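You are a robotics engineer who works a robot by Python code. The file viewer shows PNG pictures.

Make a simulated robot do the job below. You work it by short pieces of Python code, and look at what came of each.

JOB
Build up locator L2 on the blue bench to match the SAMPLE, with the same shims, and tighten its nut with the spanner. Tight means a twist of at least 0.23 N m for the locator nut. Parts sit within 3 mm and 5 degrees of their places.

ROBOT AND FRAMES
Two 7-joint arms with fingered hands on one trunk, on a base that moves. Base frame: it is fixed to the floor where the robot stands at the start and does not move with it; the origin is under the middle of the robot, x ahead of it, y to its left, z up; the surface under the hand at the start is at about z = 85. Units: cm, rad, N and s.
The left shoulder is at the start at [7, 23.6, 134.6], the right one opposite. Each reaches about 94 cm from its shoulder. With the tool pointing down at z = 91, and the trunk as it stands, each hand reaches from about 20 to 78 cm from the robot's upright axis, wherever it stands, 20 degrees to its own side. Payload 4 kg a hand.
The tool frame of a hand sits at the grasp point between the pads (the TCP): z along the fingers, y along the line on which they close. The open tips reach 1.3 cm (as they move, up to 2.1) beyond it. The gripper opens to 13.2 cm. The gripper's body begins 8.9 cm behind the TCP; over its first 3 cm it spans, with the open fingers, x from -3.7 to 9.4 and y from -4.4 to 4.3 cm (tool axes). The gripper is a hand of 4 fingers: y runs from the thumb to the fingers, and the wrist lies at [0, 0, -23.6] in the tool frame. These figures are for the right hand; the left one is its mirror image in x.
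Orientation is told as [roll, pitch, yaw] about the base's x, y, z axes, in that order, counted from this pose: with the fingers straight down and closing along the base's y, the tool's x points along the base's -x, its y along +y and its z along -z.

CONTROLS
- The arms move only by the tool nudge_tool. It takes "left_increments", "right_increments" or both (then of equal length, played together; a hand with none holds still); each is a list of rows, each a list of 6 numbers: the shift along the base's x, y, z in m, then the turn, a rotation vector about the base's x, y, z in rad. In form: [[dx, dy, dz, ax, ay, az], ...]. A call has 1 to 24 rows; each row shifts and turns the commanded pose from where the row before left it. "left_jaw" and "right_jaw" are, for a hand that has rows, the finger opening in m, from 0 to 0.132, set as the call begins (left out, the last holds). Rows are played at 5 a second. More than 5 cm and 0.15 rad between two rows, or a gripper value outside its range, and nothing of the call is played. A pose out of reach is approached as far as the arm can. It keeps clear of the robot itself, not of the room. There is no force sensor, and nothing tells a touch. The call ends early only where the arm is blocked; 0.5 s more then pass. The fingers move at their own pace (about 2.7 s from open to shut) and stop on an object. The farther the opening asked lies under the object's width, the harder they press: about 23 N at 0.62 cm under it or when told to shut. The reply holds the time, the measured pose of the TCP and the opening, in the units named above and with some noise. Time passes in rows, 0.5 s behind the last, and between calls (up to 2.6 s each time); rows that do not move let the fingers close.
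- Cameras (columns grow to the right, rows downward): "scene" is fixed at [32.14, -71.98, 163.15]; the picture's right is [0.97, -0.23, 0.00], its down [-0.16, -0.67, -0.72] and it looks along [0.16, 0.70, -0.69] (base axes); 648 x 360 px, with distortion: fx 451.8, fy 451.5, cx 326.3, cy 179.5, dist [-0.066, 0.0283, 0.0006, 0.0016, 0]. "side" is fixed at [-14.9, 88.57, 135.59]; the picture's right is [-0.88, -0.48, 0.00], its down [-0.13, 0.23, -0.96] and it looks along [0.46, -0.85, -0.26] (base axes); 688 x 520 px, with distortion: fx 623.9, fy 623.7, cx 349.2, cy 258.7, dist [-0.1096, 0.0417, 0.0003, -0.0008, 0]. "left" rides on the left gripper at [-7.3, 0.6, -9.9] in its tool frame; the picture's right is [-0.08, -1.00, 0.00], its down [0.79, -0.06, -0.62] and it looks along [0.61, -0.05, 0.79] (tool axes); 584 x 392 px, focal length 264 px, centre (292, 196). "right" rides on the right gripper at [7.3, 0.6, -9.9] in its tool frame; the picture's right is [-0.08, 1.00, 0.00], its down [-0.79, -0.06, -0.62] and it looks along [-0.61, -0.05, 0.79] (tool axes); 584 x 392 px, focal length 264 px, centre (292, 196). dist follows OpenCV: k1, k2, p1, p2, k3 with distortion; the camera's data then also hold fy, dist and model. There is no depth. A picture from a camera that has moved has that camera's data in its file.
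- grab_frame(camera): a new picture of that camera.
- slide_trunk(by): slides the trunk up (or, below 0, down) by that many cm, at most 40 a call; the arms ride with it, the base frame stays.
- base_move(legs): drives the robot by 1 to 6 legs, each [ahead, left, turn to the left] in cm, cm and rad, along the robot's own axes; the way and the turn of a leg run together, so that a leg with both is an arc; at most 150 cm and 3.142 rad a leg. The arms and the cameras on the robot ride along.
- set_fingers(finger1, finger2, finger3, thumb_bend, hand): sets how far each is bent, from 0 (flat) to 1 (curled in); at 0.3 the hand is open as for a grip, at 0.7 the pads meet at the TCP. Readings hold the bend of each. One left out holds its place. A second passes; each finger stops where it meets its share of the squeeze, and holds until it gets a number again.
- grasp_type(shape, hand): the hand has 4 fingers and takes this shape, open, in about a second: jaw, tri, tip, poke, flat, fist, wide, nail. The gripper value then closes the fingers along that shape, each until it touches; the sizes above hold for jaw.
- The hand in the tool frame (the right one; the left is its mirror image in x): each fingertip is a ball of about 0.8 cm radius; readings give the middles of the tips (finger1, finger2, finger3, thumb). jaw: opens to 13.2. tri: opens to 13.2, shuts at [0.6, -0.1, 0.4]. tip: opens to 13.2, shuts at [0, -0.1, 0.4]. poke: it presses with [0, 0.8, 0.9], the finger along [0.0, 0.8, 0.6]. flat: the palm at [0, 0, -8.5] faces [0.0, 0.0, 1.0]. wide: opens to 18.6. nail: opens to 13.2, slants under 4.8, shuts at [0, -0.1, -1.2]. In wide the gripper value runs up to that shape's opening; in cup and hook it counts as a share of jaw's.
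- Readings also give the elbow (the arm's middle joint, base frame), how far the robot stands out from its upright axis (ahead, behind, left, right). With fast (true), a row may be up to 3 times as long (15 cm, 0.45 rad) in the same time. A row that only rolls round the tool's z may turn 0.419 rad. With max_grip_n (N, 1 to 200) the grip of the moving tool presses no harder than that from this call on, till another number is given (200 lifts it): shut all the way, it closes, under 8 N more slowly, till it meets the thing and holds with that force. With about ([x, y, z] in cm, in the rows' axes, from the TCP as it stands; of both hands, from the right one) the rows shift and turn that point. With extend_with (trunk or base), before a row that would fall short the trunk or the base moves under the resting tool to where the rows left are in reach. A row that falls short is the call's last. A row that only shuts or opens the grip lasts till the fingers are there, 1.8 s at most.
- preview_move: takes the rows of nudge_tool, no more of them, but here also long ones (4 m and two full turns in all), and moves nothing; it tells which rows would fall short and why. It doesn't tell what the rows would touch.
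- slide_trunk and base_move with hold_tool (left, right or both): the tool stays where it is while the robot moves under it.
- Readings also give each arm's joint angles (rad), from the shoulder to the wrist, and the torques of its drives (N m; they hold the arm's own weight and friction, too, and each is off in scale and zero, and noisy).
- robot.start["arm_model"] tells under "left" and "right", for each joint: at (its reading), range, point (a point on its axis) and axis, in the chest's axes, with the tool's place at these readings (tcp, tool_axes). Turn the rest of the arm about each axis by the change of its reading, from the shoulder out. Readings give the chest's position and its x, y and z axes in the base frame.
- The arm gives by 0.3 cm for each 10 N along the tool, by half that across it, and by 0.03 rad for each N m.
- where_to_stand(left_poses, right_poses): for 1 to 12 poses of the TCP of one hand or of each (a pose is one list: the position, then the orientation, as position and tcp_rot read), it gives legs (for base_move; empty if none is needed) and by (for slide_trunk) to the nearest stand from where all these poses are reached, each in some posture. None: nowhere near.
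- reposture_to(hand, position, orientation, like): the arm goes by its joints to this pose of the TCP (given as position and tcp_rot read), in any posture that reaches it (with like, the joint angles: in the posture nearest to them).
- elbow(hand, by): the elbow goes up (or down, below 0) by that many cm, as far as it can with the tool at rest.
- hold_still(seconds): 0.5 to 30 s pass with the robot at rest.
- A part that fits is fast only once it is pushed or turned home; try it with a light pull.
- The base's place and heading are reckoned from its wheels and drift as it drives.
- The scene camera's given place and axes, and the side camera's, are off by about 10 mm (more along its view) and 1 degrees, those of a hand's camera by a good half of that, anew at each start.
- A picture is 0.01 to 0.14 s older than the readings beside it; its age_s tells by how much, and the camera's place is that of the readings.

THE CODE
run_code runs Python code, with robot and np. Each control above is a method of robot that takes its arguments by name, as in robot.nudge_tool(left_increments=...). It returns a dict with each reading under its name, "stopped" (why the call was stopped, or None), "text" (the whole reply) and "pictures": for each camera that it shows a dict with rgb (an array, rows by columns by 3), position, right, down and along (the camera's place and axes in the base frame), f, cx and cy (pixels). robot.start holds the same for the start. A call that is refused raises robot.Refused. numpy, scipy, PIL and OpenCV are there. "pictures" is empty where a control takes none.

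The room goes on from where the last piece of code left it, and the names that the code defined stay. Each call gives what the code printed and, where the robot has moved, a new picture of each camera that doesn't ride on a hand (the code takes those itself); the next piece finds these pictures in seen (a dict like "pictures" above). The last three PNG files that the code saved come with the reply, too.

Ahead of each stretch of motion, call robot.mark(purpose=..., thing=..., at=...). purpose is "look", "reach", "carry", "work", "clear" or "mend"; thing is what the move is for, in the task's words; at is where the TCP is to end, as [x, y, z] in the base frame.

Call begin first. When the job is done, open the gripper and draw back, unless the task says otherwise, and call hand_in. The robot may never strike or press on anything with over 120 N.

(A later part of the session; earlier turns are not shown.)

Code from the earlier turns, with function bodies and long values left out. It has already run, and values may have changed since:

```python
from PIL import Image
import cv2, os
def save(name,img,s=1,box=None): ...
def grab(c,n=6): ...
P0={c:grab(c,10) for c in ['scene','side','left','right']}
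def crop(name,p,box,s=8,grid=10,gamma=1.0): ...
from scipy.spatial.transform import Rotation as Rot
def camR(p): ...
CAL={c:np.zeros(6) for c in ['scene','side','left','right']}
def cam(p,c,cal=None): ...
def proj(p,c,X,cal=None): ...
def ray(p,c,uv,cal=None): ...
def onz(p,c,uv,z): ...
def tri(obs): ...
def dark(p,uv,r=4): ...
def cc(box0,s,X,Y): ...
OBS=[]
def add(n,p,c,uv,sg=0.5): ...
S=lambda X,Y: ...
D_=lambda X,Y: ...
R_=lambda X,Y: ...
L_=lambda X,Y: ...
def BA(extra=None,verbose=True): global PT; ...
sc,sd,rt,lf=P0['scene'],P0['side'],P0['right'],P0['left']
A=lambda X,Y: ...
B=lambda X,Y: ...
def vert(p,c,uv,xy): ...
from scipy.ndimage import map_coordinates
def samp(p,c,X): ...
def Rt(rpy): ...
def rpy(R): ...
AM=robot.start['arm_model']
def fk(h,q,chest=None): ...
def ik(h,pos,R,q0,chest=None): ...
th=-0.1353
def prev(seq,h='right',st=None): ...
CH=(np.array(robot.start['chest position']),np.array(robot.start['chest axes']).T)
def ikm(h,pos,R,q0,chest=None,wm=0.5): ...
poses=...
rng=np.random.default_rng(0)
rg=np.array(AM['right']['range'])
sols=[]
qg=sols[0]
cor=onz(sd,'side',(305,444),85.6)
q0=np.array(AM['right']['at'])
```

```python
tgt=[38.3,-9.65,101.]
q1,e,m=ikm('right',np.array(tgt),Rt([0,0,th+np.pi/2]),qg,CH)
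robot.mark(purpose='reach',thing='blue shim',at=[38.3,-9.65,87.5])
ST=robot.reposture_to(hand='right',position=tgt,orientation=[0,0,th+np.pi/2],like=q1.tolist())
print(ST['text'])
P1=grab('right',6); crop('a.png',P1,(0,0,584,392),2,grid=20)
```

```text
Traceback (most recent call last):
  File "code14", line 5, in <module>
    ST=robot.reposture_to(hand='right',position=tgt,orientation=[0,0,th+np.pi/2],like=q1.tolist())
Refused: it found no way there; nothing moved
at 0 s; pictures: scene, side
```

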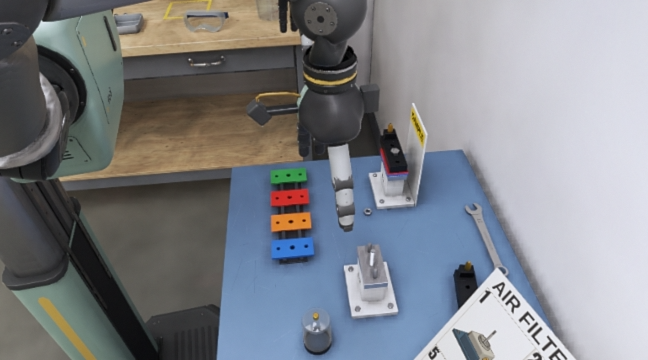

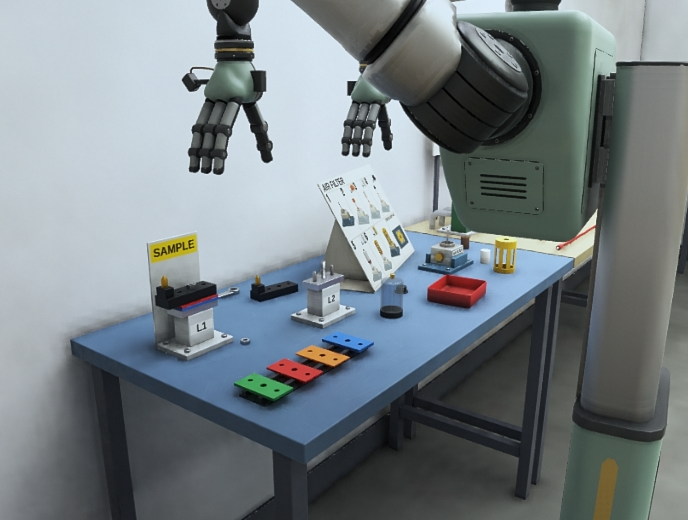

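```python
ST=robot.start
# commanded poses are tracked here
CMD={h:[np.array(robot.start[h+'_position'],float),Rt(robot.start[h+'_tcp_rot'])] for h in('left','right')}
def smooth(n):
    t=np.linspace(0,1,n+1); return t-np.sin(2*np.pi*t)/(2*np.pi)*0.6
print(prev([([45,31,124],[0,0,0])],'left'))
robot.mark(purpose='clear',thing='left hand, out of the way of the shim rack',at=[45,31,124])
d=np.array([45,31,124])-CMD['left'][0]; s=np.diff(smooth(7))
ST=robot.nudge_tool(left_increments=[list(d*k/100)+[0,0,0] for k in s]); print(ST['stopped'],ST['left_position'])
robot.mark(purpose='reach',thing='blue shim',at=[38.3,-9.65,87.5])
for tgt,yaw in [([38.3,-9.65,101.],th+np.pi/2),([38.3,-12,106.],th+np.pi/2),([40,-16,110.],1.0),([42,-20,112.],0.6)]:
    q1,e,m=ikm('right',np.array(tgt),Rt([0,0,yaw]),qg,CH)
    try:
        ST=robot.reposture_to(hand='right',position=tgt,orientation=[0,0,yaw],like=q1.tolist()); print(tgt,ST['text']); break
    except robot.Refused as e: print(tgt,e)
P1=grab('right',6); crop('a.png',P1,(0,0,584,392),2,grid=20)
```

```text
every row is in reach
left fingertips at the last pose, as now bent (base frame): [[47.1, 38.5, 123.5], [44.8, 38.5, 123.5], [42.5, 38.5, 123.5], [44.8, 23.5, 123.6]]
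None [44.91, 31.04, 124.02]
[38.3, -9.65, 101.0] it found no way there; nothing moved
[38.3, -12, 106.0] it found no way there; nothing moved
[40, -16, 110.0] it found no way there; nothing moved
[42, -20, 112.0] it found no way there; nothing moved
at 2 s; pictures: scene, side, a.png
```

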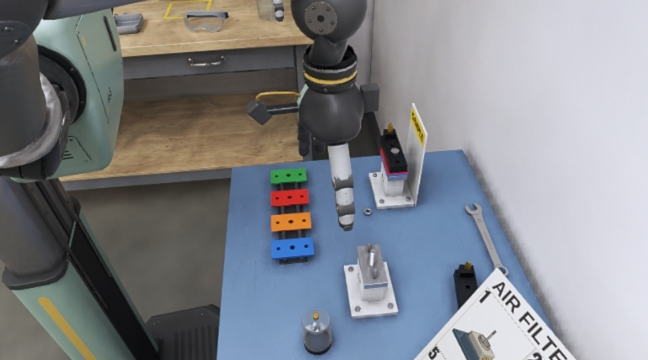

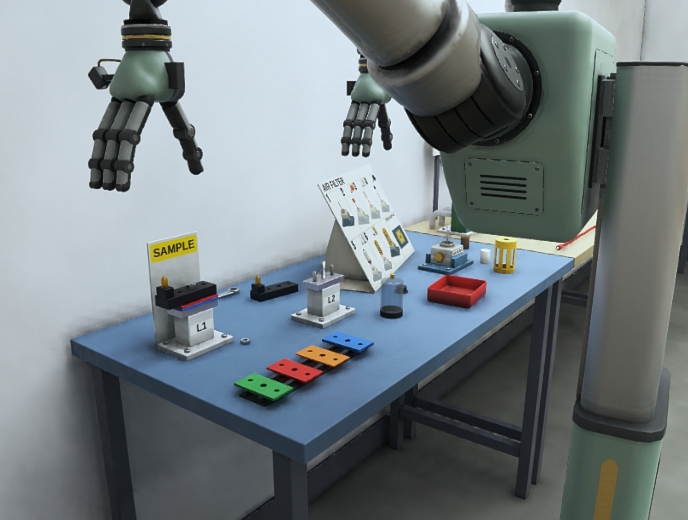

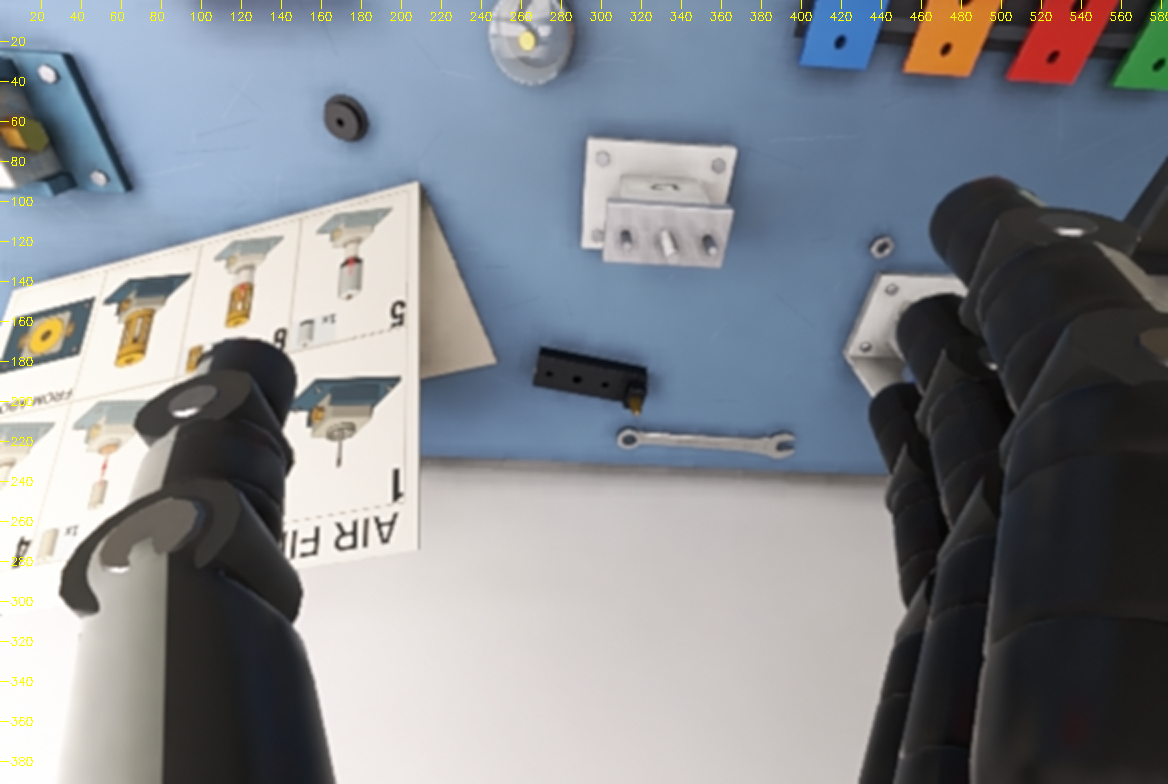

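```python
CMD['left'][0]=np.array([45,31,124.])
print(prev([([38.3,-9.65,101],[0,0,th+np.pi/2])],st=ST))
done=False
for tgt,yaw in [([38.3,-9.65,101.],th+np.pi/2),([38.3,-9.65,96.],th+np.pi/2),([38.3,-9.65,106.],th+np.pi/2)]:
    try:
        ST=robot.reposture_to(hand='right',position=tgt,orientation=[0,0,yaw]); print(tgt,ST['text']); done=True; break
    except robot.Refused as e: print(tgt,e)
if done:
    P1=grab('right',6); crop('a.png',P1,(0,0,584,392),2,grid=20)
```

```text
right hand would fall short: row 1 (row 1: joint 1, 2 at its end (1 is at the shoulder); short by 5.7 cm and 0.279 rad; another posture of the arm reaches the last pose; with extend_with the robot looks for a place from which the rows are in reach)
right fingertips at the last pose, as now bent (base frame): [[30.5, -11.0, 100.6], [30.8, -8.7, 100.6], [31.1, -6.4, 100.6], [45.5, -10.7, 100.7]]
[38.3, -9.65, 101.0] it found no way there; nothing moved
[38.3, -9.65, 96.0] it found no way there; nothing moved
[38.3, -9.65, 106.0] it found no way there; nothing moved
at 2 s; pictures: scene, side
```

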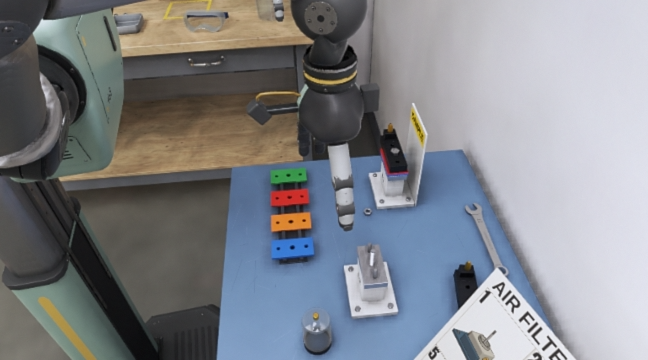

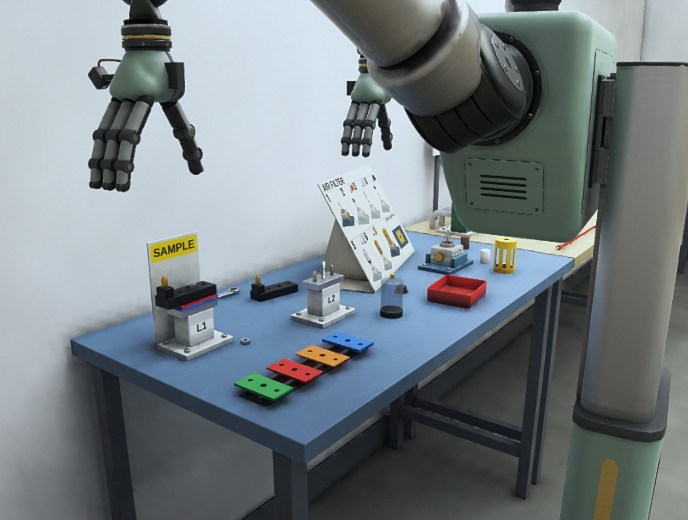

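```python
def pathinfo(q0,q1):
    P=[fk('right',q0+(q1-q0)*s) for s in np.linspace(0,1,15)]
    a,b=P[0][0],P[-1][0]
    dev=max(np.linalg.norm(p[0]-(a+(b-a)*s)) for p,s in zip(P,np.linspace(0,1,15)))
    return round(dev,1),round(max(np.degrees(np.arccos(-p[1][2,2])) for p in P)),round(min(a[2],b[2])-min(p[0][2] for p in P),1)
for tgt in ([38.3,-9.65,101.],[42,-20,112],[43.5,-28.4,122],[43.5,-28.4,112],[43.5,-28.4,104],[40,-35,110],[50,-25,115],[40,-45,120],[35,-40,110],[40,-20,122]):
    q1,e,m=ikm('right',np.array(tgt),Rt([0,0,0.6]),qg,CH); print(tgt,q1.round(2),round(e,2),round(m,2),pathinfo(q0,q1))
```

```text
code17:6: RuntimeWarning: invalid value encountered in arccos
  return round(dev,1),round(max(np.degrees(np.arccos(-p[1][2,2])) for p in P)),round(min(a[2],b[2])-min(p[0][2] for p in P),1)
Traceback (most recent call last):
  File "code17", line 8, in <module>
    q1,e,m=ikm('right',np.array(tgt),Rt([0,0,0.6]),qg,CH); print(tgt,q1.round(2),round(e,2),round(m,2),pathinfo(q0,q1))
                                                                                                       ~~~~~~~~^^^^^^^
  File "code17", line 6, in pathinfo
    return round(dev,1),round(max(np.degrees(np.arccos(-p[1][2,2])) for p in P)),round(min(a[2],b[2])-min(p[0][2] for p in P),1)
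                        ~~~~~^^^^^^^^^^^^^^^^^^^^^^^^^^^^^^^^^^^^^^^^^^^^^^^^^^^
ValueError: cannot convert float NaN to integer
at 2 s; pictures: none, as the robot has not moved
```

```python
def pathinfo(q0,q1):
    P=[fk('right',q0+(q1-q0)*s) for s in np.linspace(0,1,15)]
    a,b=P[0][0],P[-1][0]
    dev=max(np.linalg.norm(p[0]-(a+(b-a)*s)) for p,s in zip(P,np.linspace(0,1,15)))
    return round(dev,1),round(max(np.degrees(np.arccos(min(1,-p[1][2,2]))) for p in P)),round(min(a[2],b[2])-min(p[0][2] for p in P),1)
for tgt in ([38.3,-9.65,101.],[42,-20,112],[43.5,-28.4,122],[43.5,-28.4,112],[43.5,-28.4,104],[40,-35,110],[50,-25,115],[40,-45,120],[35,-40,110],[40,-20,122]):
    q1,e,m=ikm('right',np.array(tgt),Rt([0,0,0.6]),qg,CH); print(tgt,q1.round(2),round(e,2),round(m,2),pathinfo(q0,q1))
```

```text
[38.3, -9.65, 101.0] [ 1.99  0.39 -2.13  2.23 -1.04  0.08  1.16] 0.0 0.28 (np.float64(13.8), 43, np.float64(0.0))
[42, -20, 112] [ 2.33  0.7  -2.21  2.24 -1.14  0.38  0.84] 0.0 0.27 (np.float64(12.6), 40, np.float64(0.6))
[43.5, -28.4, 122] [ 2.6   0.84 -2.28  2.1  -1.37  0.61  0.48] 0.0 0.09 (np.float64(12.6), 39, np.float64(4.4))
[43.5, -28.4, 112] [ 2.36  0.91 -2.28  2.17 -1.27  0.35  0.55] 0.0 0.19 (np.float64(13.4), 34, np.float64(1.6))
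[43.5, -28.4, 104] [ 2.11  0.94 -2.23  2.15 -1.23  0.14  0.54] 0.0 0.24 (np.float64(14.5), 30, np.float64(0.6))
[40, -35, 110] [ 2.37  1.17 -2.28  2.23 -1.43  0.25  0.37] 0.0 0.04 (np.float64(14.5), 25, np.float64(1.3))
[50, -25, 115] [ 2.35  0.69 -2.28  1.93 -1.21  0.48  0.52] 0.0 0.25 (np.float64(13.7), 42, np.float64(2.9))
[40, -45, 120] [ 2.68  1.06 -2.54  1.99 -1.44  0.43  0.12] 6.61 0.03 (np.float64(13.7), 32, np.float64(5.0))
[35, -40, 110] [ 2.59  1.25 -2.54  2.29 -1.44  0.23  0.31] 2.86 0.03 (np.float64(14.7), 24, np.float64(1.3))
[40, -20, 122] [ 2.6   0.7  -2.17  2.24 -1.21  0.66  0.83] 0.0 0.26 (np.float64(11.6), 44, np.float64(1.6))
at 2 s; pictures: none, as the robot has not moved
```

```python
done=False
for tgt,yaw in [([41,-22,106.],0.6),([42,-25,110.],0.6),([43.5,-28.4,110.],0.3),([43.5,-28.4,110.],0.0),([43.5,-28.4,116.],0.0),([40,-20,122.],0.0),([43.5,-28.4,122.],0.0),([41,-33,110.],0.0)]:
    q1,e,m=ikm('right',np.array(tgt),Rt([0,0,yaw]),qg,CH)
    try:
        ST=robot.reposture_to(hand='right',position=tgt,orientation=[0,0,yaw],like=q1.tolist()); print(tgt,ST['text']); done=True; break
    except robot.Refused as e: print(tgt,e)
if done:
    P1=grab('right',6); crop('a.png',P1,(0,0,584,392),2,grid=20)
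```

```text
[41, -22, 106.0] time_s: 8.5
left_position: [44.88, 31.02, 124.11]
left_tcp_rot: [-0.001, 0.002, 0.0]
left_grip_width: 13.22
left_shape: jaw
left_bend: [0.3, 0.3, 0.3, 0.3]
left_fingertips: [[-2.31, 7.42, 0.52], [-0.01, 7.35, 0.5], [2.3, 7.37, 0.44], [0.0, -7.6, 0.43]]
left_joint angles: [2.639, 0.85, -2.311, 2.011, -1.447, 0.632, -2.197]
left_joint torques: [13.51, -9.22, 5.94, -4.43, 0.16, 0.04, -0.16]
left_elbow: [20.77, 47.95, 155.29]
right_position: [41.18, -21.87, 105.86]
right_tcp_rot: [-0.001, 0.002, 0.603]
right_grip_width: 13.2
right_shape: jaw
right_bend: [0.3, 0.3, 0.3, 0.3]
right_fingertips: [[2.24, 7.36, 0.58], [-0.05, 7.38, 0.58], [-2.28, 7.42, 0.6], [0.01, -7.51, 0.42]]
right_joint angles: [2.128, 0.796, -2.161, 2.276, -1.197, 0.182, 0.796]
right_joint torques: [14.72, -2.6, 6.79, -2.84, 0.01, 0.11, 0.05]
right_elbow: [30.06, -46.66, 147.06]
trunk travel left (down, up): [-82.5, 11.5]
robot x, y, heading: [-0.33, -0.0, 0.003]
stands out: [55.0, 28.8, 56.5, 54.5]
chest position: [0.43, 0.02, 134.54]
chest axes: [[1.0, 0.0, -0.003], [0.0, 1.0, -0.0003], [0.003, 0.0003, 1.0]]
at 9 s; pictures: scene, side, a.png
```

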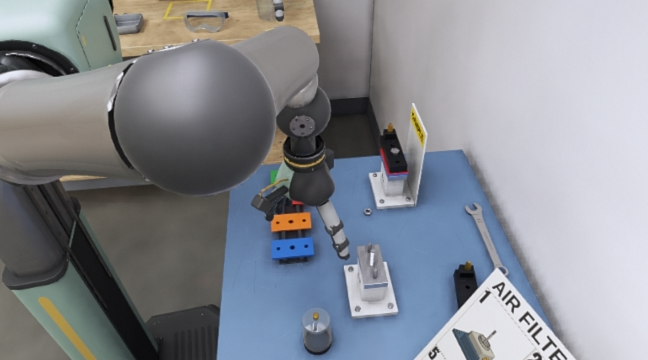

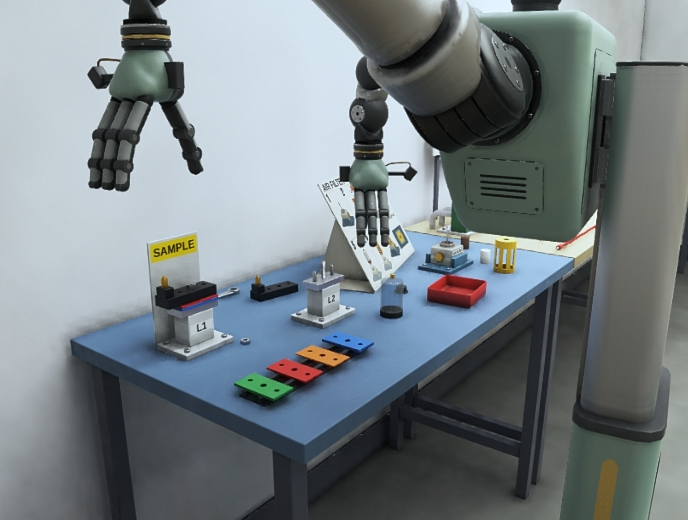

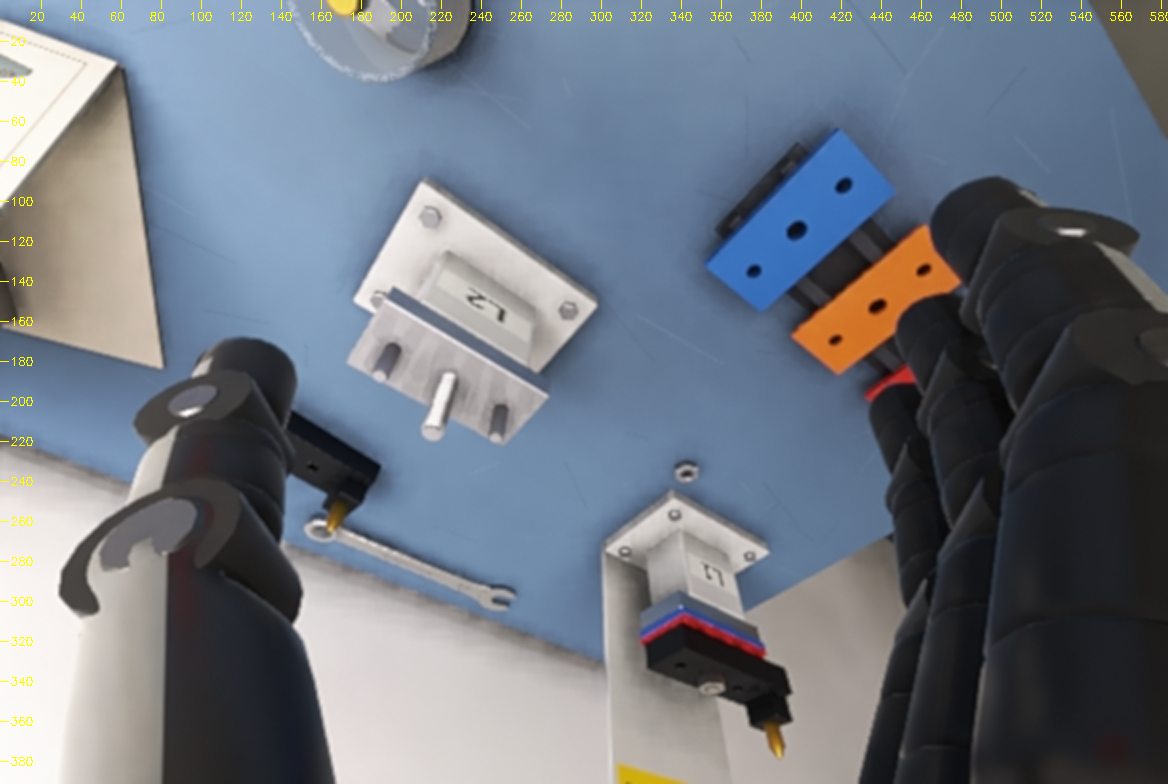

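```python
crop('a.png',P1,(165,80,305,230),7)
crop('b.png',P1,(295,220,405,385),7,gamma=0.8)
crop('c.png',P1,(140,200,270,310),8,gamma=0.8)
for n in ['bf','bc','bn','of','oc','on']:
    pr=proj(P1,'right',PT[n]); uv=dark(P1,pr,7); print(n,pr,uv-pr); add(n,P1,'right',uv,0.3)
```

```text
bf [378.247 136.278] [-1.725 -1.13 ]
bc [399.488 116.182] [-1.584 -1.414]
bn [422.882  93.83 ] [-1.478 -1.481]
of [418.517 170.225] [-1.281 -0.667]
oc [439.453 153.73 ] [-1.147 -0.993]
on [462.388 135.429] [-0.963 -0.923]
at 9 s; pictures: a.png, b.png, c.png
```

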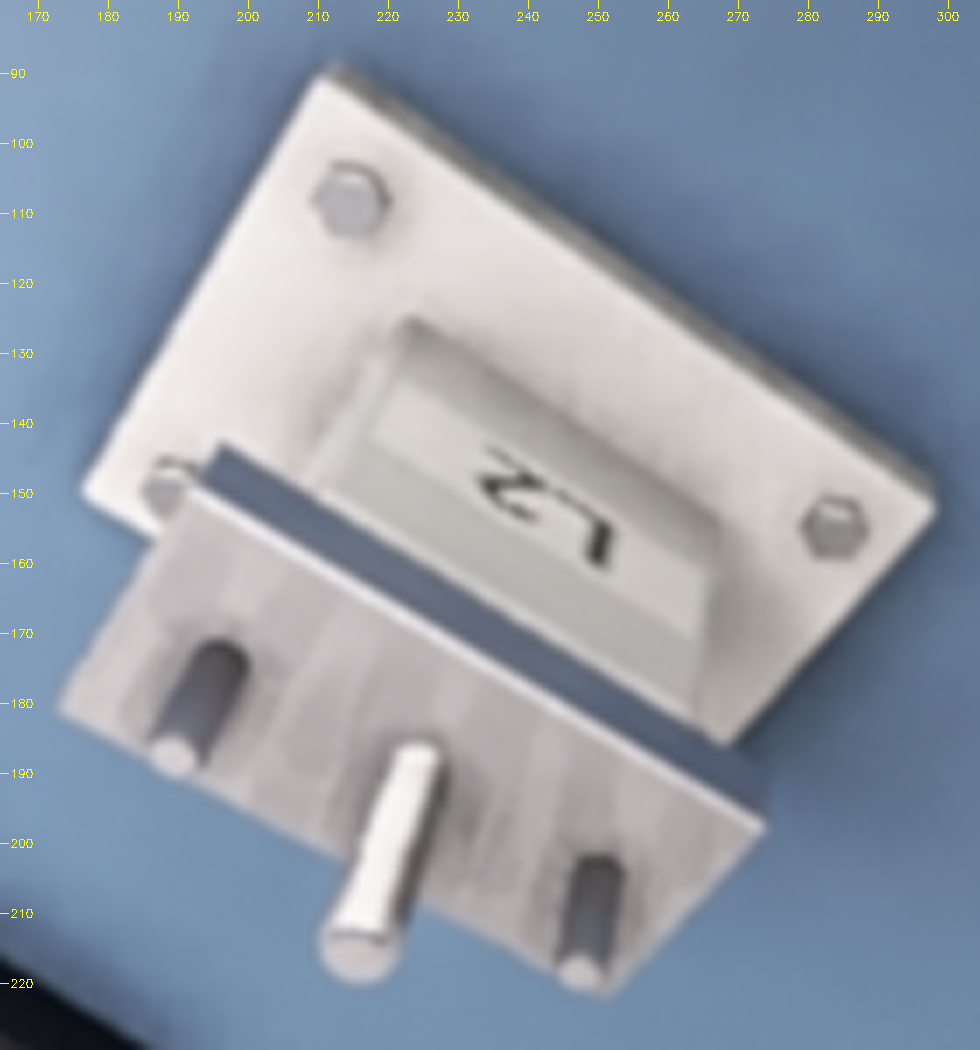

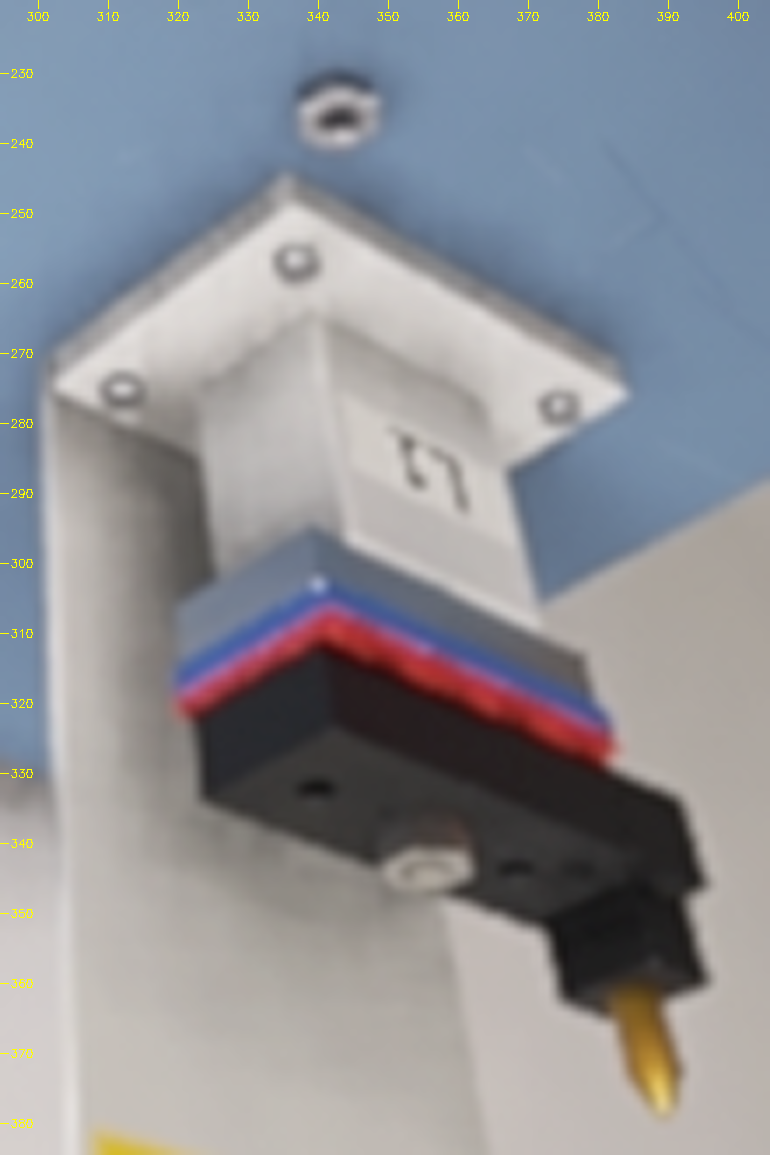

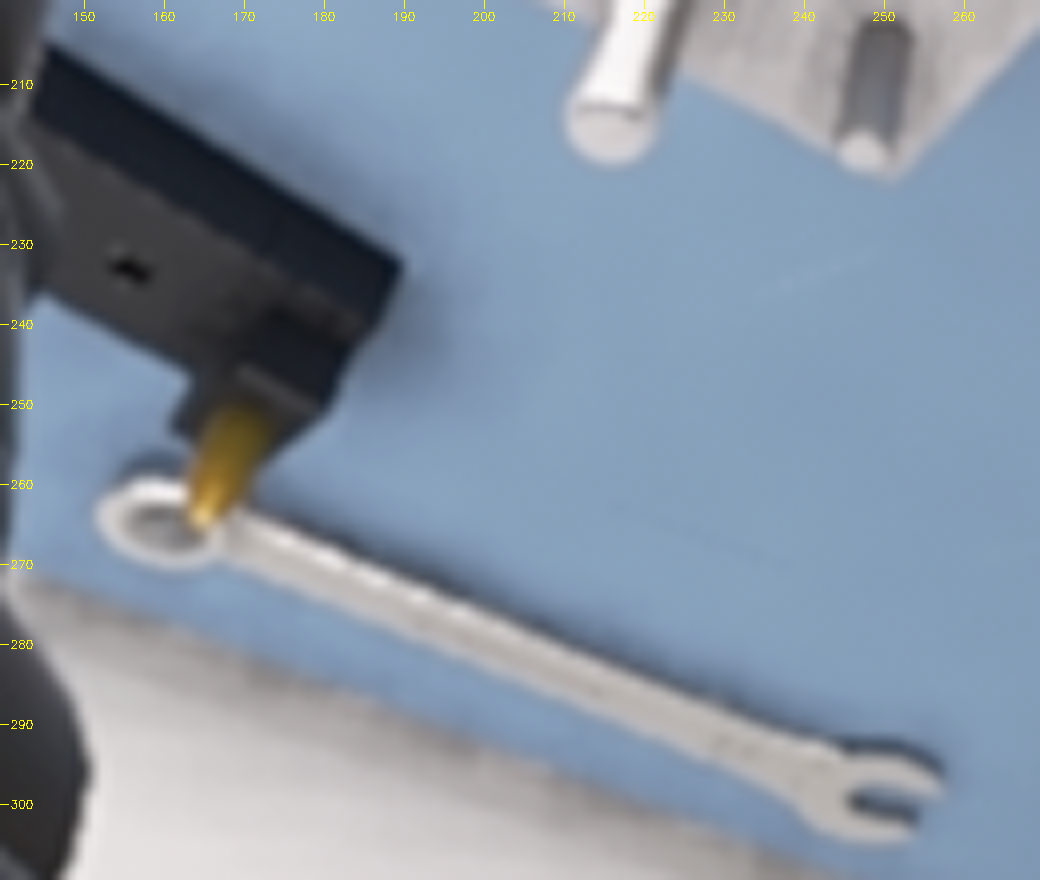

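```python
E=lambda X,Y:cc((165,80),7,X,Y); F=lambda X,Y:cc((295,220),7,X,Y); G=lambda X,Y:cc((140,200),8,X,Y)
for n,uv in dict(Tnr=E(188,484),Tnl=E(770,825),Tfl=E(612,998),Tfr=E(55,710),Bnr=E(322,76),Bnl=E(940,508),Bfr=E(78,491),stud=E(359,950),pl=E(580,972),pr=E(176,758),nut=F(340,120),Cnr=F(290,201),Cnl=F(632,393),Stip=F(665,1112),kl=G(130,269),ktip=G(203,524),ring=G(160,527)).items(): add(n,P1,'right',uv)
OBS[:]=[o for o in OBS if not(o[0]=='stud' and o[1] is P0['right'])]
BA()
def rows_to(h,way,n=None,vmax=4.0,wmax=0.13,ease=True):
    """way: list of (pos, R); one flowing path through the way points, corners rounded"""
    p0,Ra=CMD[h]; P=[p0]+[np.array(a,float) for a,b in way]; Rs=[Ra]+[b for a,b in way]
    from scipy.spatial.transform import Slerp
    L=[max(np.linalg.norm(P[i+1]-P[i])/vmax,Rot.from_matrix(Rs[i+1]@Rs[i].T).magnitude()/wmax,1e-3) for i in range(len(way))]
    T=np.r_[0,np.cumsum(L)]
    n=n or max(1,int(np.ceil(T[-1]*(1.25 if ease else 1))))
    t=np.linspace(0,1,n+1)
    if ease and n>2: t=t-np.sin(2*np.pi*t)/(2*np.pi)*0.25
    t=np.clip(t*T[-1],0,T[-1])
    PP=np.stack([np.interp(t,T,np.array(P)[:,k]) for k in range(3)],1); RR=Slerp(T,Rot.from_matrix(Rs))(t)
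    return [list((PP[i+1]-PP[i])/100)+list((RR[i+1]*RR[i].inv()).as_rotvec()) for i in range(n)]
LOG=[]
def play(rows,h='right',jaw=None,**kw):
    global ST
    for i in range(0,len(rows),24):
        rr=[[float(v) for v in r] for r in rows[i:i+24]]
        a={h+'_increments':rr}; a.update(kw)
        if jaw is not None: a[h+'_jaw']=jaw/100
        ST=robot.nudge_tool(**a)
        for r in rr:
            CMD[h][0]=CMD[h][0]+np.array(r[:3])*100; CMD[h][1]=Rot.from_rotvec(r[3:]).as_matrix()@CMD[h][1]
        LOG.append(ST)
        if ST['stopped']: print('STOPPED',ST['stopped']); break
    show(h); return ST
def show(h='right'):
    print('t',ST['time_s'],'cmd',CMD[h][0].round(2),rpy(CMD[h][1]).round(3),'is',ST[h+'_position'],ST[h+'_tcp_rot'],'w',ST[h+'_grip_width'])
    print('  tips',ST[h+'_fingertips'],'bend',ST[h+'_bend']); print('  q',ST[h+'_joint angles'],'tq',ST[h+'_joint torques'],'elbow',ST[h+'_elbow'],'chest',ST['chest position'])
def go(way,jaw=None,n=None,vmax=4.0,wmax=0.115,h='right',**kw):
    way=[(p,Rt([0,0,o]) if np.isscalar(o) else o) for p,o in way]
    return play(rows_to(h,way,n,vmax,wmax),h,jaw,**kw)
CMD['right']=[np.array([41,-22,106.]),Rt([0,0,0.6])]
d=PT['bf']-PT['bn']; yb=np.arctan2(d[1],d[0]); print('blue',PT['bc'],yb)
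```

```text
cost 30.236989147665852 {'scene': array([ 0.89 , -0.71 , -0.014,  0.023, -0.012,  0.016]), 'side': array([ 0.209,  0.082,  0.531, -0.007, -0.002, -0.007]), 'left': array([ 0.327, -0.119,  0.296,  0.016, -0.002,  0.009]), 'right': array([-0.085,  0.434,  0.686,  0.002,  0.002, -0.003])}
Bfl [ 57.323 -17.924  86.748] [('scene', [-0.1, -0.0]), ('side', [-0.1, -0.4])]
Bfr [ 55.653 -29.621  86.751] [('scene', [-0.1, 0.5]), ('right', [-0.2, -0.6]), ('left', [0.4, -0.1]), ('right', [0.6, 0.3])]
Bnl [ 48.379 -16.591  86.751] [('scene', [0.0, 0.2]), ('side', [-0.5, -0.3]), ('right', [-0.1, 0.2]), ('left', [-0.2, 0.3]), ('right', [0.0, -0.1])]
Bnr [ 46.829 -28.446  86.754] [('scene', [0.2, 0.1]), ('right', [0.3, 0.1]), ('left', [-0.4, -0.1]), ('right', [-0.3, -0.2])]
Cnl [61.888  9.732 86.754] [('scene', [-0.1, 0.2]), ('side', [-0.3, -0.0]), ('right', [-0.0, -0.4])]
Cnr [60.376 -2.188 86.746] [('scene', [0.3, 0.0]), ('side', [0.7, -0.2]), ('right', [0.5, 0.6]), ('right', [0.2, -0.1])]
Stip [ 66.516   9.352 101.593] [('scene', [0.1, 0.2]), ('side', [0.0, 0.1]), ('right', [0.1, 0.1])]
Tfl [ 54.791 -18.946  94.592] [('scene', [-0.2, -0.5]), ('side', [-0.2, -0.1]), ('right', [-0.2, -0.5]), ('left', [-0.1, -0.1]), ('right', [-0.4, 0.2])]
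Tfr [ 53.643 -27.839  94.595] [('scene', [0.4, -0.1]), ('right', [-0.1, -0.3]), ('right', [0.1, -0.0])]
Tnl [ 50.494 -18.385  94.59 ] [('scene', [-0.0, -0.1]), ('side', [-0.3, 0.1]), ('right', [-0.1, 0.2]), ('left', [0.2, 0.5]), ('right', [0.1, 0.1])]
Tnr [ 49.3   -27.281  94.598] [('scene', [0.4, 0.4]), ('side', [-0.5, -0.4]), ('right', [-0.5, 0.1]), ('left', [-0.1, -0.0]), ('right', [0.5, -0.2])]
bc [38.724 -9.914 87.621] [('scene', [-0.1, -0.0]), ('side', [0.1, -0.1]), ('left', [-0.0, -0.0]), ('right', [-0.0, 0.0])]
bf [ 41.696 -10.325  87.622] [('scene', [0.0, -0.1]), ('side', [0.1, -0.0]), ('left', [0.0, -0.1]), ('right', [0.0, -0.0]), ('right', [-0.0, -0.0])]
bn [35.756 -9.526 87.628] [('scene', [-0.0, 0.0]), ('side', [-0.0, 0.1]), ('left', [-0.0, -0.1]), ('right', [-0.0, -0.0])]
cardl [ 71.11    8.515 107.049] [('scene', [-0.1, 0.2]), ('side', [-0.1, -0.2])]
cardr [ 69.579  -3.216 107.042] [('scene', [-0.2, 0.3]), ('side', [-0.2, -0.3])]
gc [41.85  13.228 87.54 ] [('scene', [-0.1, 0.1]), ('side', [-0.0, -0.2]), ('left', [-0.1, 0.0])]
gf [44.829 12.818 87.548] [('scene', [-0.0, 0.1]), ('side', [-0.0, 0.1]), ('left', [0.0, -0.0])]
gn [38.895 13.635 87.545] [('scene', [-0.0, 0.2]), ('side', [-0.0, -0.1]), ('left', [-0.1, 0.0])]
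jaw [82.28  -8.423 86.136] [('scene', [0.1, -0.2]), ('right', [-0.1, -0.2])]
kc [ 69.604 -31.075  87.601] [('side', [-0.1, 0.1]), ('right', [-0.1, -0.0])]
kl [ 70.546 -28.322  87.599] [('side', [0.1, -0.2]), ('right', [-0.1, -0.1]), ('scene', [-0.0, -0.0]), ('right', [0.1, 0.1])]
kr [ 68.738 -33.982  87.601] [('side', [-0.1, 0.1]), ('right', [-0.1, -0.1])]
ktip [ 71.453 -25.273  91.645] [('side', [0.0, 0.3]), ('right', [0.1, 0.2]), ('scene', [-0.2, -0.0]), ('right', [-0.2, 0.0])]
nut [57.889 -2.587 86.427] [('scene', [-0.2, 0.1]), ('right', [-0.0, 0.2]), ('side', [0.0, 0.1]), ('right', [0.0, 0.0])]
oc [39.764 -2.2   87.333] [('scene', [0.0, -0.1]), ('side', [0.1, 0.0]), ('left', [0.0, 0.0]), ('right', [-0.0, 0.0])]
of [42.728 -2.618 87.333] [('scene', [-0.0, -0.2]), ('side', [-0.1, 0.0]), ('left', [0.1, 0.0]), ('right', [0.0, 0.0]), ('right', [-0.0, -0.1])]
on [36.787 -1.805 87.338] [('scene', [0.0, -0.2]), ('side', [-0.0, 0.2]), ('left', [0.1, 0.1]), ('right', [-0.1, -0.1])]
pl [ 52.47  -20.175  96.837] [('side', [0.1, 0.3]), ('right', [-0.2, -0.0]), ('left', [-0.0, 0.1]), ('scene', [0.2, -0.3]), ('right', [-0.0, 0.2])]
pr [ 51.642 -26.063  96.882] [('side', [0.1, 0.2]), ('right', [0.0, -0.1]), ('right', [-0.0, 0.1])]
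rc [40.819  5.511 87.423] [('scene', [-0.0, -0.1]), ('side', [0.1, -0.0]), ('left', [0.0, -0.1])]
rf [43.768  5.111 87.424] [('scene', [0.1, -0.0]), ('side', [0.2, 0.0]), ('left', [0.0, -0.0]), ('right', [0.1, 0.0])]
ring [ 79.512 -25.98   86.672] [('side', [0.2, 0.1]), ('right', [-0.3, 0.2]), ('right', [0.3, 0.1])]
rn [37.855  5.907 87.429] [('scene', [-0.1, 0.1]), ('side', [-0.1, 0.0]), ('left', [0.0, -0.1])]
stud [ 52.024 -23.135  98.469] [('side', [0.1, 0.0]), ('scene', [-0.1, 0.4]), ('right', [0.1, 0.2])]
blue [38.724 -9.914 87.621] -0.13371394896596334
at 9 s; pictures: none, as the robot has not moved
```

```python
robot.mark(purpose='reach',thing='blue shim',at=[38.7,-9.9,87.9])
go([([39.0,-11.5,98],1.3),([38.72,-9.91,93],yb+np.pi/2)],jaw=11.0)
P2=grab('right',6)
im=crop('a.png',P2,(0,0,584,392),2,grid=20)
for n in ['bf','bc','bn','of','oc','on','rf','rc','rn','gf','gc','gn']: print(n,proj(P2,'right',PT[n]))
```

```text
t 11.8 cmd [38.72 -9.91 93.  ] [0.    0.    1.437] is [38.58, -9.86, 93.05] [0.001, 0.005, 1.434] w 11.0
  tips [[2.27, 6.31, 0.62], [-0.05, 6.27, 0.6], [-2.29, 6.36, 0.6], [-0.03, -6.53, 0.42]] bend [0.37, 0.37, 0.37, 0.37]
  q [1.799, 0.351, -2.204, 2.135, -0.991, -0.096, 0.25] tq [17.74, 1.06, 5.8, -0.64, 0.11, -0.04, 0.05] elbow [39.87, -33.0, 140.28] chest [0.58, 0.11, 134.72]
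bf [241.595 131.547]
bc [290.985 128.088]
bn [341.098 124.3  ]
of [260.925 221.925]
oc [298.598 219.931]
on [336.864 217.74 ]
rf [272.619 281.209]
rc [303.26  279.788]
rn [334.384 278.35 ]
gf [280.478 322.44 ]
gc [306.713 321.359]
gn [332.97 320.4 ]
at 12 s; pictures: scene, side, a.png
```

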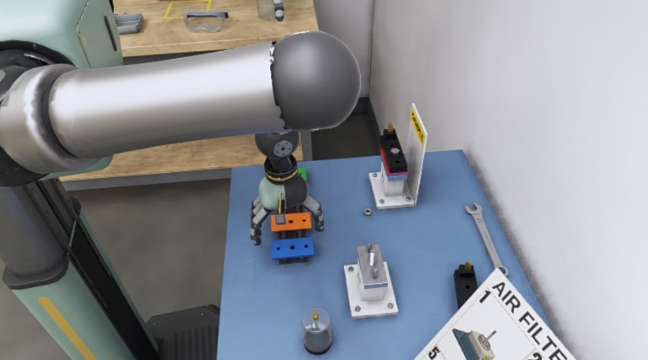

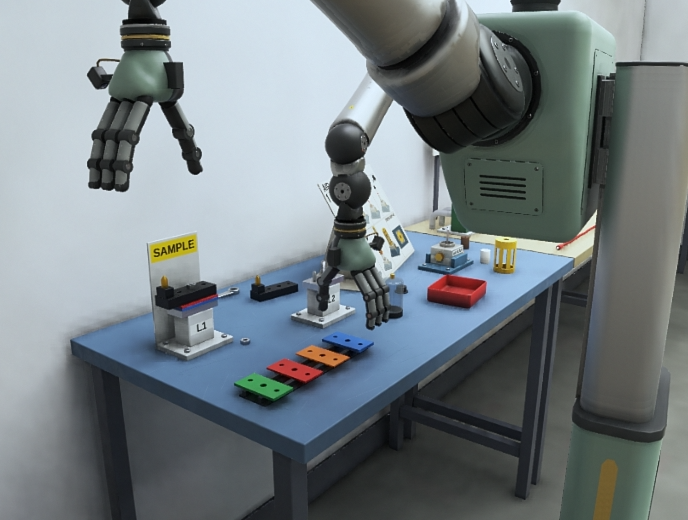

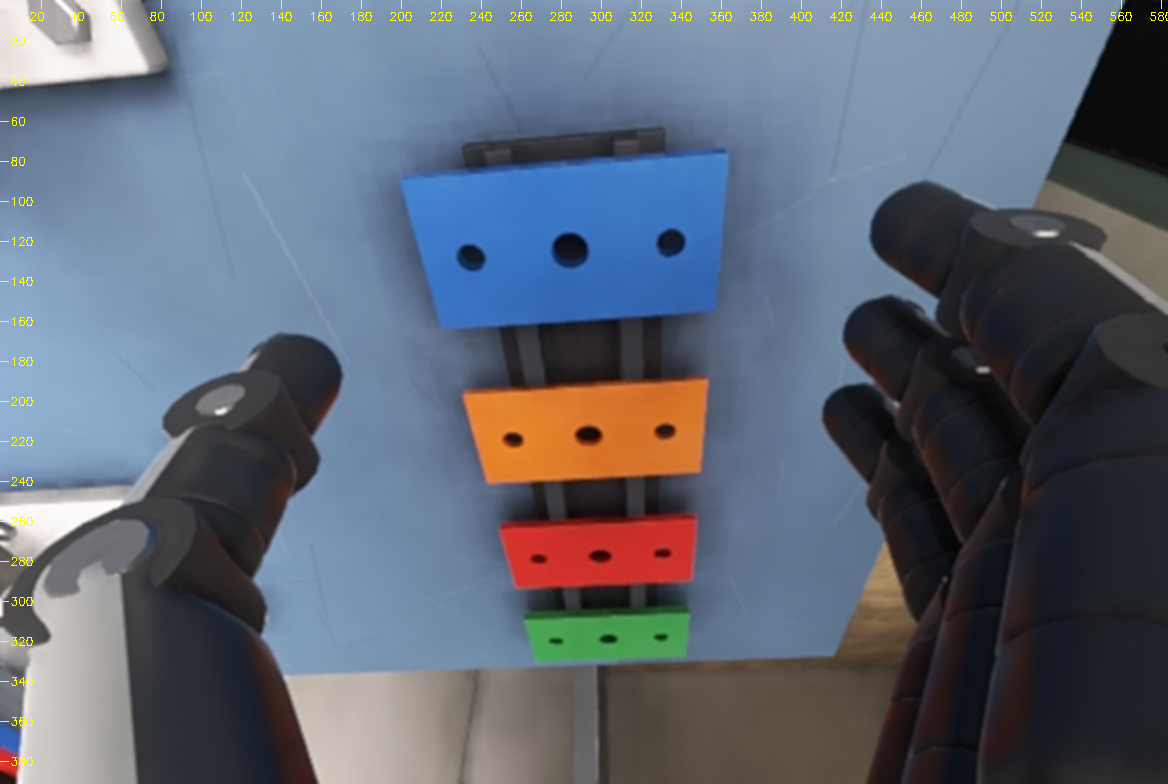

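```python
def hole(p,uv,r,frac=0.25,ch=None):
    """outline of a dark hole on a bright face: radial edge search + ellipse"""
    g=p['rgb'].astype(float); g=g.sum(2) if ch is None else g[...,ch]
    c=np.array(uv,float)
    for it in range(3):
        pts=[]
        for a in np.linspace(0,2*np.pi,40,endpoint=False):
            rs=np.arange(r,0,-0.1); v=map_coordinates(g,[c[1]+rs*np.sin(a),c[0]+rs*np.cos(a)],order=1)
            bg=np.median(v[:15]); t=bg-frac*(bg-v.min()); i=np.argmax(v<t); pts.append(c+rs[i]*np.array([np.cos(a),np.sin(a)]))
        e=cv2.fitEllipse(np.array(pts,np.float32)); c=np.array(e[0])
    return c,e[1]
for n,uv,r in [('bf',(235,128),12),('bc',(284.5,124),14),('bn',(335,120.5),12),('of',(256,219),9),('oc',(294,217),10),('on',(332,215),9),('rf',(269,278.5),8),('rc',(300,277),9),('rn',(331,276),8),('gf',(278,320),6),('gc',(304,319),7),('gn',(330,318),6)]:
    c,ax=hole(P2,uv,r); print(n,c,ax); add(n,P2,'right',c,0.3)
BA(verbose=False); print(CAL)
for n in ['bf','bc','bn','rf','rc','rn','stud','pl','pr','nut']: print(n,PT[n],[(o[2],np.round(proj(o[1],o[2],PT[n])-o[3],1).tolist()) for o in OBS if o[0]==n])
def tool(st=None,h='right'):
    st=st or ST; return np.array(st[h+'_position']),Rt(st[h+'_tcp_rot'])
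CT=np.array([7.3,0.6,-9.9])
def toolof(p):
    # tool pose from a hand picture's (averaged) camera data
    return np.array(p['position'])-camR(p)@RC.T@CT0, camR(p)@RC.T
pp,RR=tool(); RC=RR.T@camR(P2); CT0=RR.T@(P2['position']-pp); print(RC,CT0)
for p,s in [(P0['right'],robot.start)]:
    a,b=tool(s); print(b.T@camR(p),b.T@(p['position']-a))
def circ(im,p,X,r,box,s,col=(0,255,0)):
    o,_=cam(p,'right'); d=X-o; D=np.linalg.norm(d); d/=D; a=np.cross(d,[0,1,0.3]); a/=np.linalg.norm(a); b=np.cross(d,a)
    t=np.linspace(0,2*np.pi,50); Q=proj(p,'right',X+r*(np.outer(np.cos(t),a)+np.outer(np.sin(t),b)))
    cv2.polylines(im,[np.round((Q-box[:2]+0.5)*s*16).astype(np.int32)],True,col,1,cv2.LINE_AA,4)
box=np.array([100,60,520,260]); im=crop('a.png',P2,box,3,gamma=0.6)
for t in ST['right_fingertips']: circ(im,P2,pp+RR@np.array(t),0.8,box,3)
Image.fromarray(im).save('a.png')
```

```text
bf [235.088 128.402] (13.347495079040527, 15.435933113098145)
bc [284.579 124.618] (18.22243881225586, 19.135366439819336)
bn [334.96 120.93] (14.108060836791992, 15.561811447143555)
of [256.18  219.472] (7.834018230438232, 10.888273239135742)
oc [293.88  217.275] (10.24368667602539, 14.239113807678223)
on [332.111 215.284] (8.208122253417969, 11.308544158935547)
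rf [268.817 279.035] (5.333028793334961, 9.231170654296875)
rc [299.732 277.64 ] (6.770522117614746, 11.731351852416992)
rn [330.941 276.193] (5.225963592529297, 9.489233016967773)
gf [277.611 320.068] (3.682938814163208, 7.7345967292785645)
gc [303.822 319.051] (5.045214653015137, 9.802020072937012)
gn [330.075 318.218] (4.0544867515563965, 7.4925103187561035)
{'scene': array([ 0.481, -1.145, -0.248,  0.019,  0.001,  0.031]), 'side': array([-2.544,  0.213,  0.698, -0.005,  0.017, -0.003]), 'left': array([ 0.566, -0.74 , -0.387,  0.018, -0.011,  0.026]), 'right': array([-0.158,  0.878,  0.65 ,  0.005, -0.011,  0.014])}
bf [ 42.287 -10.4    87.784] [('scene', [0.1, -0.2]), ('side', [0.1, -0.1]), ('left', [0.0, -0.1]), ('right', [0.4, 0.1]), ('right', [-0.4, -0.1]), ('right', [0.2, -0.1])]
bc [39.319 -9.928 87.781] [('scene', [-0.0, -0.1]), ('side', [0.0, -0.1]), ('left', [-0.0, 0.0]), ('right', [-0.5, -0.1]), ('right', [0.1, 0.1])]
bn [36.347 -9.467 87.79 ] [('scene', [-0.0, -0.1]), ('side', [-0.0, 0.0]), ('left', [-0.1, 0.0]), ('right', [-0.5, -0.2]), ('right', [0.1, 0.1])]
rf [44.665  4.999 87.522] [('scene', [0.2, -0.1]), ('side', [0.1, 0.0]), ('left', [0.0, -0.1]), ('right', [-0.0, -0.1]), ('right', [0.1, 0.1])]
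rc [41.707  5.46  87.521] [('scene', [-0.0, -0.1]), ('side', [0.1, -0.0]), ('left', [0.0, -0.0]), ('right', [-0.0, 0.0])]
rn [38.744  5.917 87.528] [('scene', [-0.1, 0.1]), ('side', [-0.0, 0.0]), ('left', [-0.0, 0.0]), ('right', [-0.1, -0.0])]
stud [ 52.398 -23.409  98.655] [('side', [0.0, -0.0]), ('scene', [-0.1, 0.3]), ('right', [0.1, 0.2])]
pl [ 52.875 -20.481  97.017] [('side', [0.2, 0.2]), ('right', [0.5, -0.1]), ('left', [0.1, -0.1]), ('scene', [0.1, -0.3]), ('right', [-0.2, -0.1])]
pr [ 51.947 -26.366  97.06 ] [('side', [0.1, 0.2]), ('right', [0.7, 0.0]), ('right', [-0.3, -0.1])]
nut [58.649 -3.008 86.548] [('scene', [-0.1, -0.0]), ('right', [0.2, 0.1]), ('side', [0.0, 0.0]), ('right', [-0.2, -0.1])]
[[-0.077 -0.786 -0.613]
 [ 0.997 -0.061 -0.046]
 [-0.001 -0.615  0.788]] [ 7.271  0.479 -9.853]
[[-0.077 -0.785 -0.614]
 [ 0.997 -0.061 -0.047]
 [ 0.    -0.616  0.788]] [ 7.3    0.483 -9.72 ]
at 12 s; pictures: a.png
```

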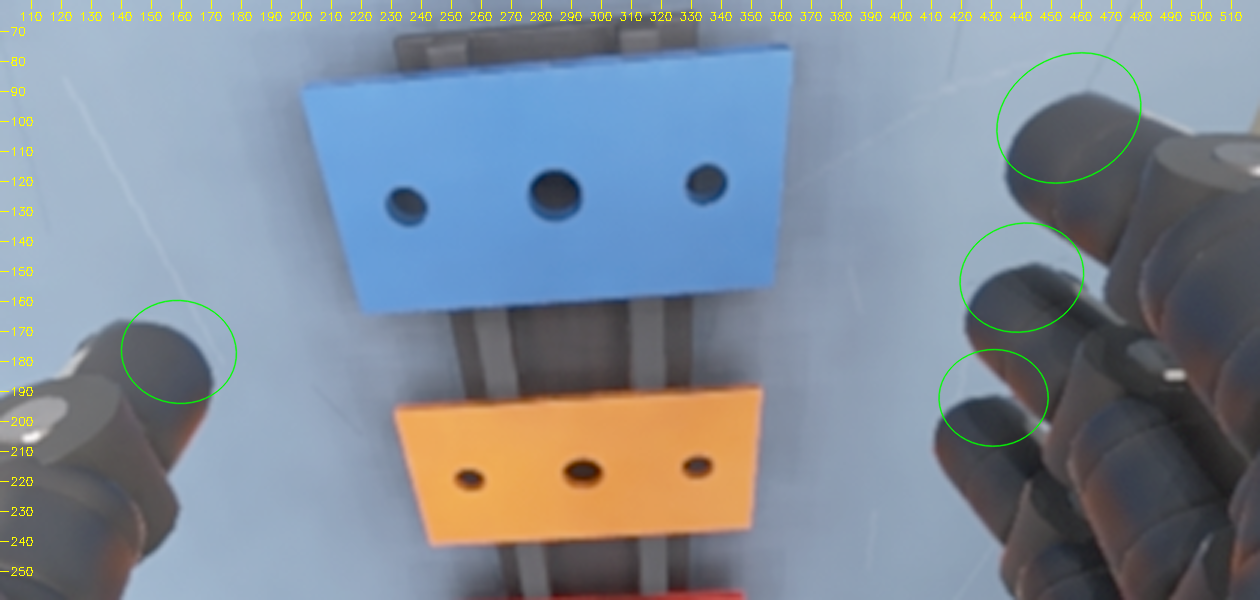

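```python
S2={c:grab(c,8) for c in ['scene','side']}; ST2=ST
def circ(im,p,X,r,box,s,col=(0,255,0),c='right'):
    o,_=cam(p,c); d=X-o; D=np.linalg.norm(d); d/=D; a=np.cross(d,[0.1,1,0.3]); a/=np.linalg.norm(a); b=np.cross(d,a)
    t=np.linspace(0,2*np.pi,50); Q=proj(p,c,X+r*(np.outer(np.cos(t),a)+np.outer(np.sin(t),b)))
    cv2.polylines(im,[np.round((Q-np.array(box[:2])+0.5)*s*16).astype(np.int32)],True,col,1,cv2.LINE_AA,4)
def tipsw(st,h='right'):
    a,b=tool(st,h); return np.array([a+b@np.array(t) for t in st[h+'_fingertips']])
ims=[]
for p,c,box,s,st,hs in [(S2['side'],'side',(305,275,400,345),10,ST,['right']),(S2['scene'],'scene',(240,195,335,265),10,ST,['right']),(P0['side'],'side',(175,120,405,185),5,robot.start,['left','right'])]:
    im=crop('a.png',p,box,s,gamma=0.7)
    for h in hs:
        for X in tipsw(st,h): circ(im,p,X,0.8,box,s,c=c)
    ims.append(im)
for im,n in zip(ims,'abc'): Image.fromarray(im).save(n+'.png')
```

```text
at 12 s; pictures: a.png, b.png, c.png
```

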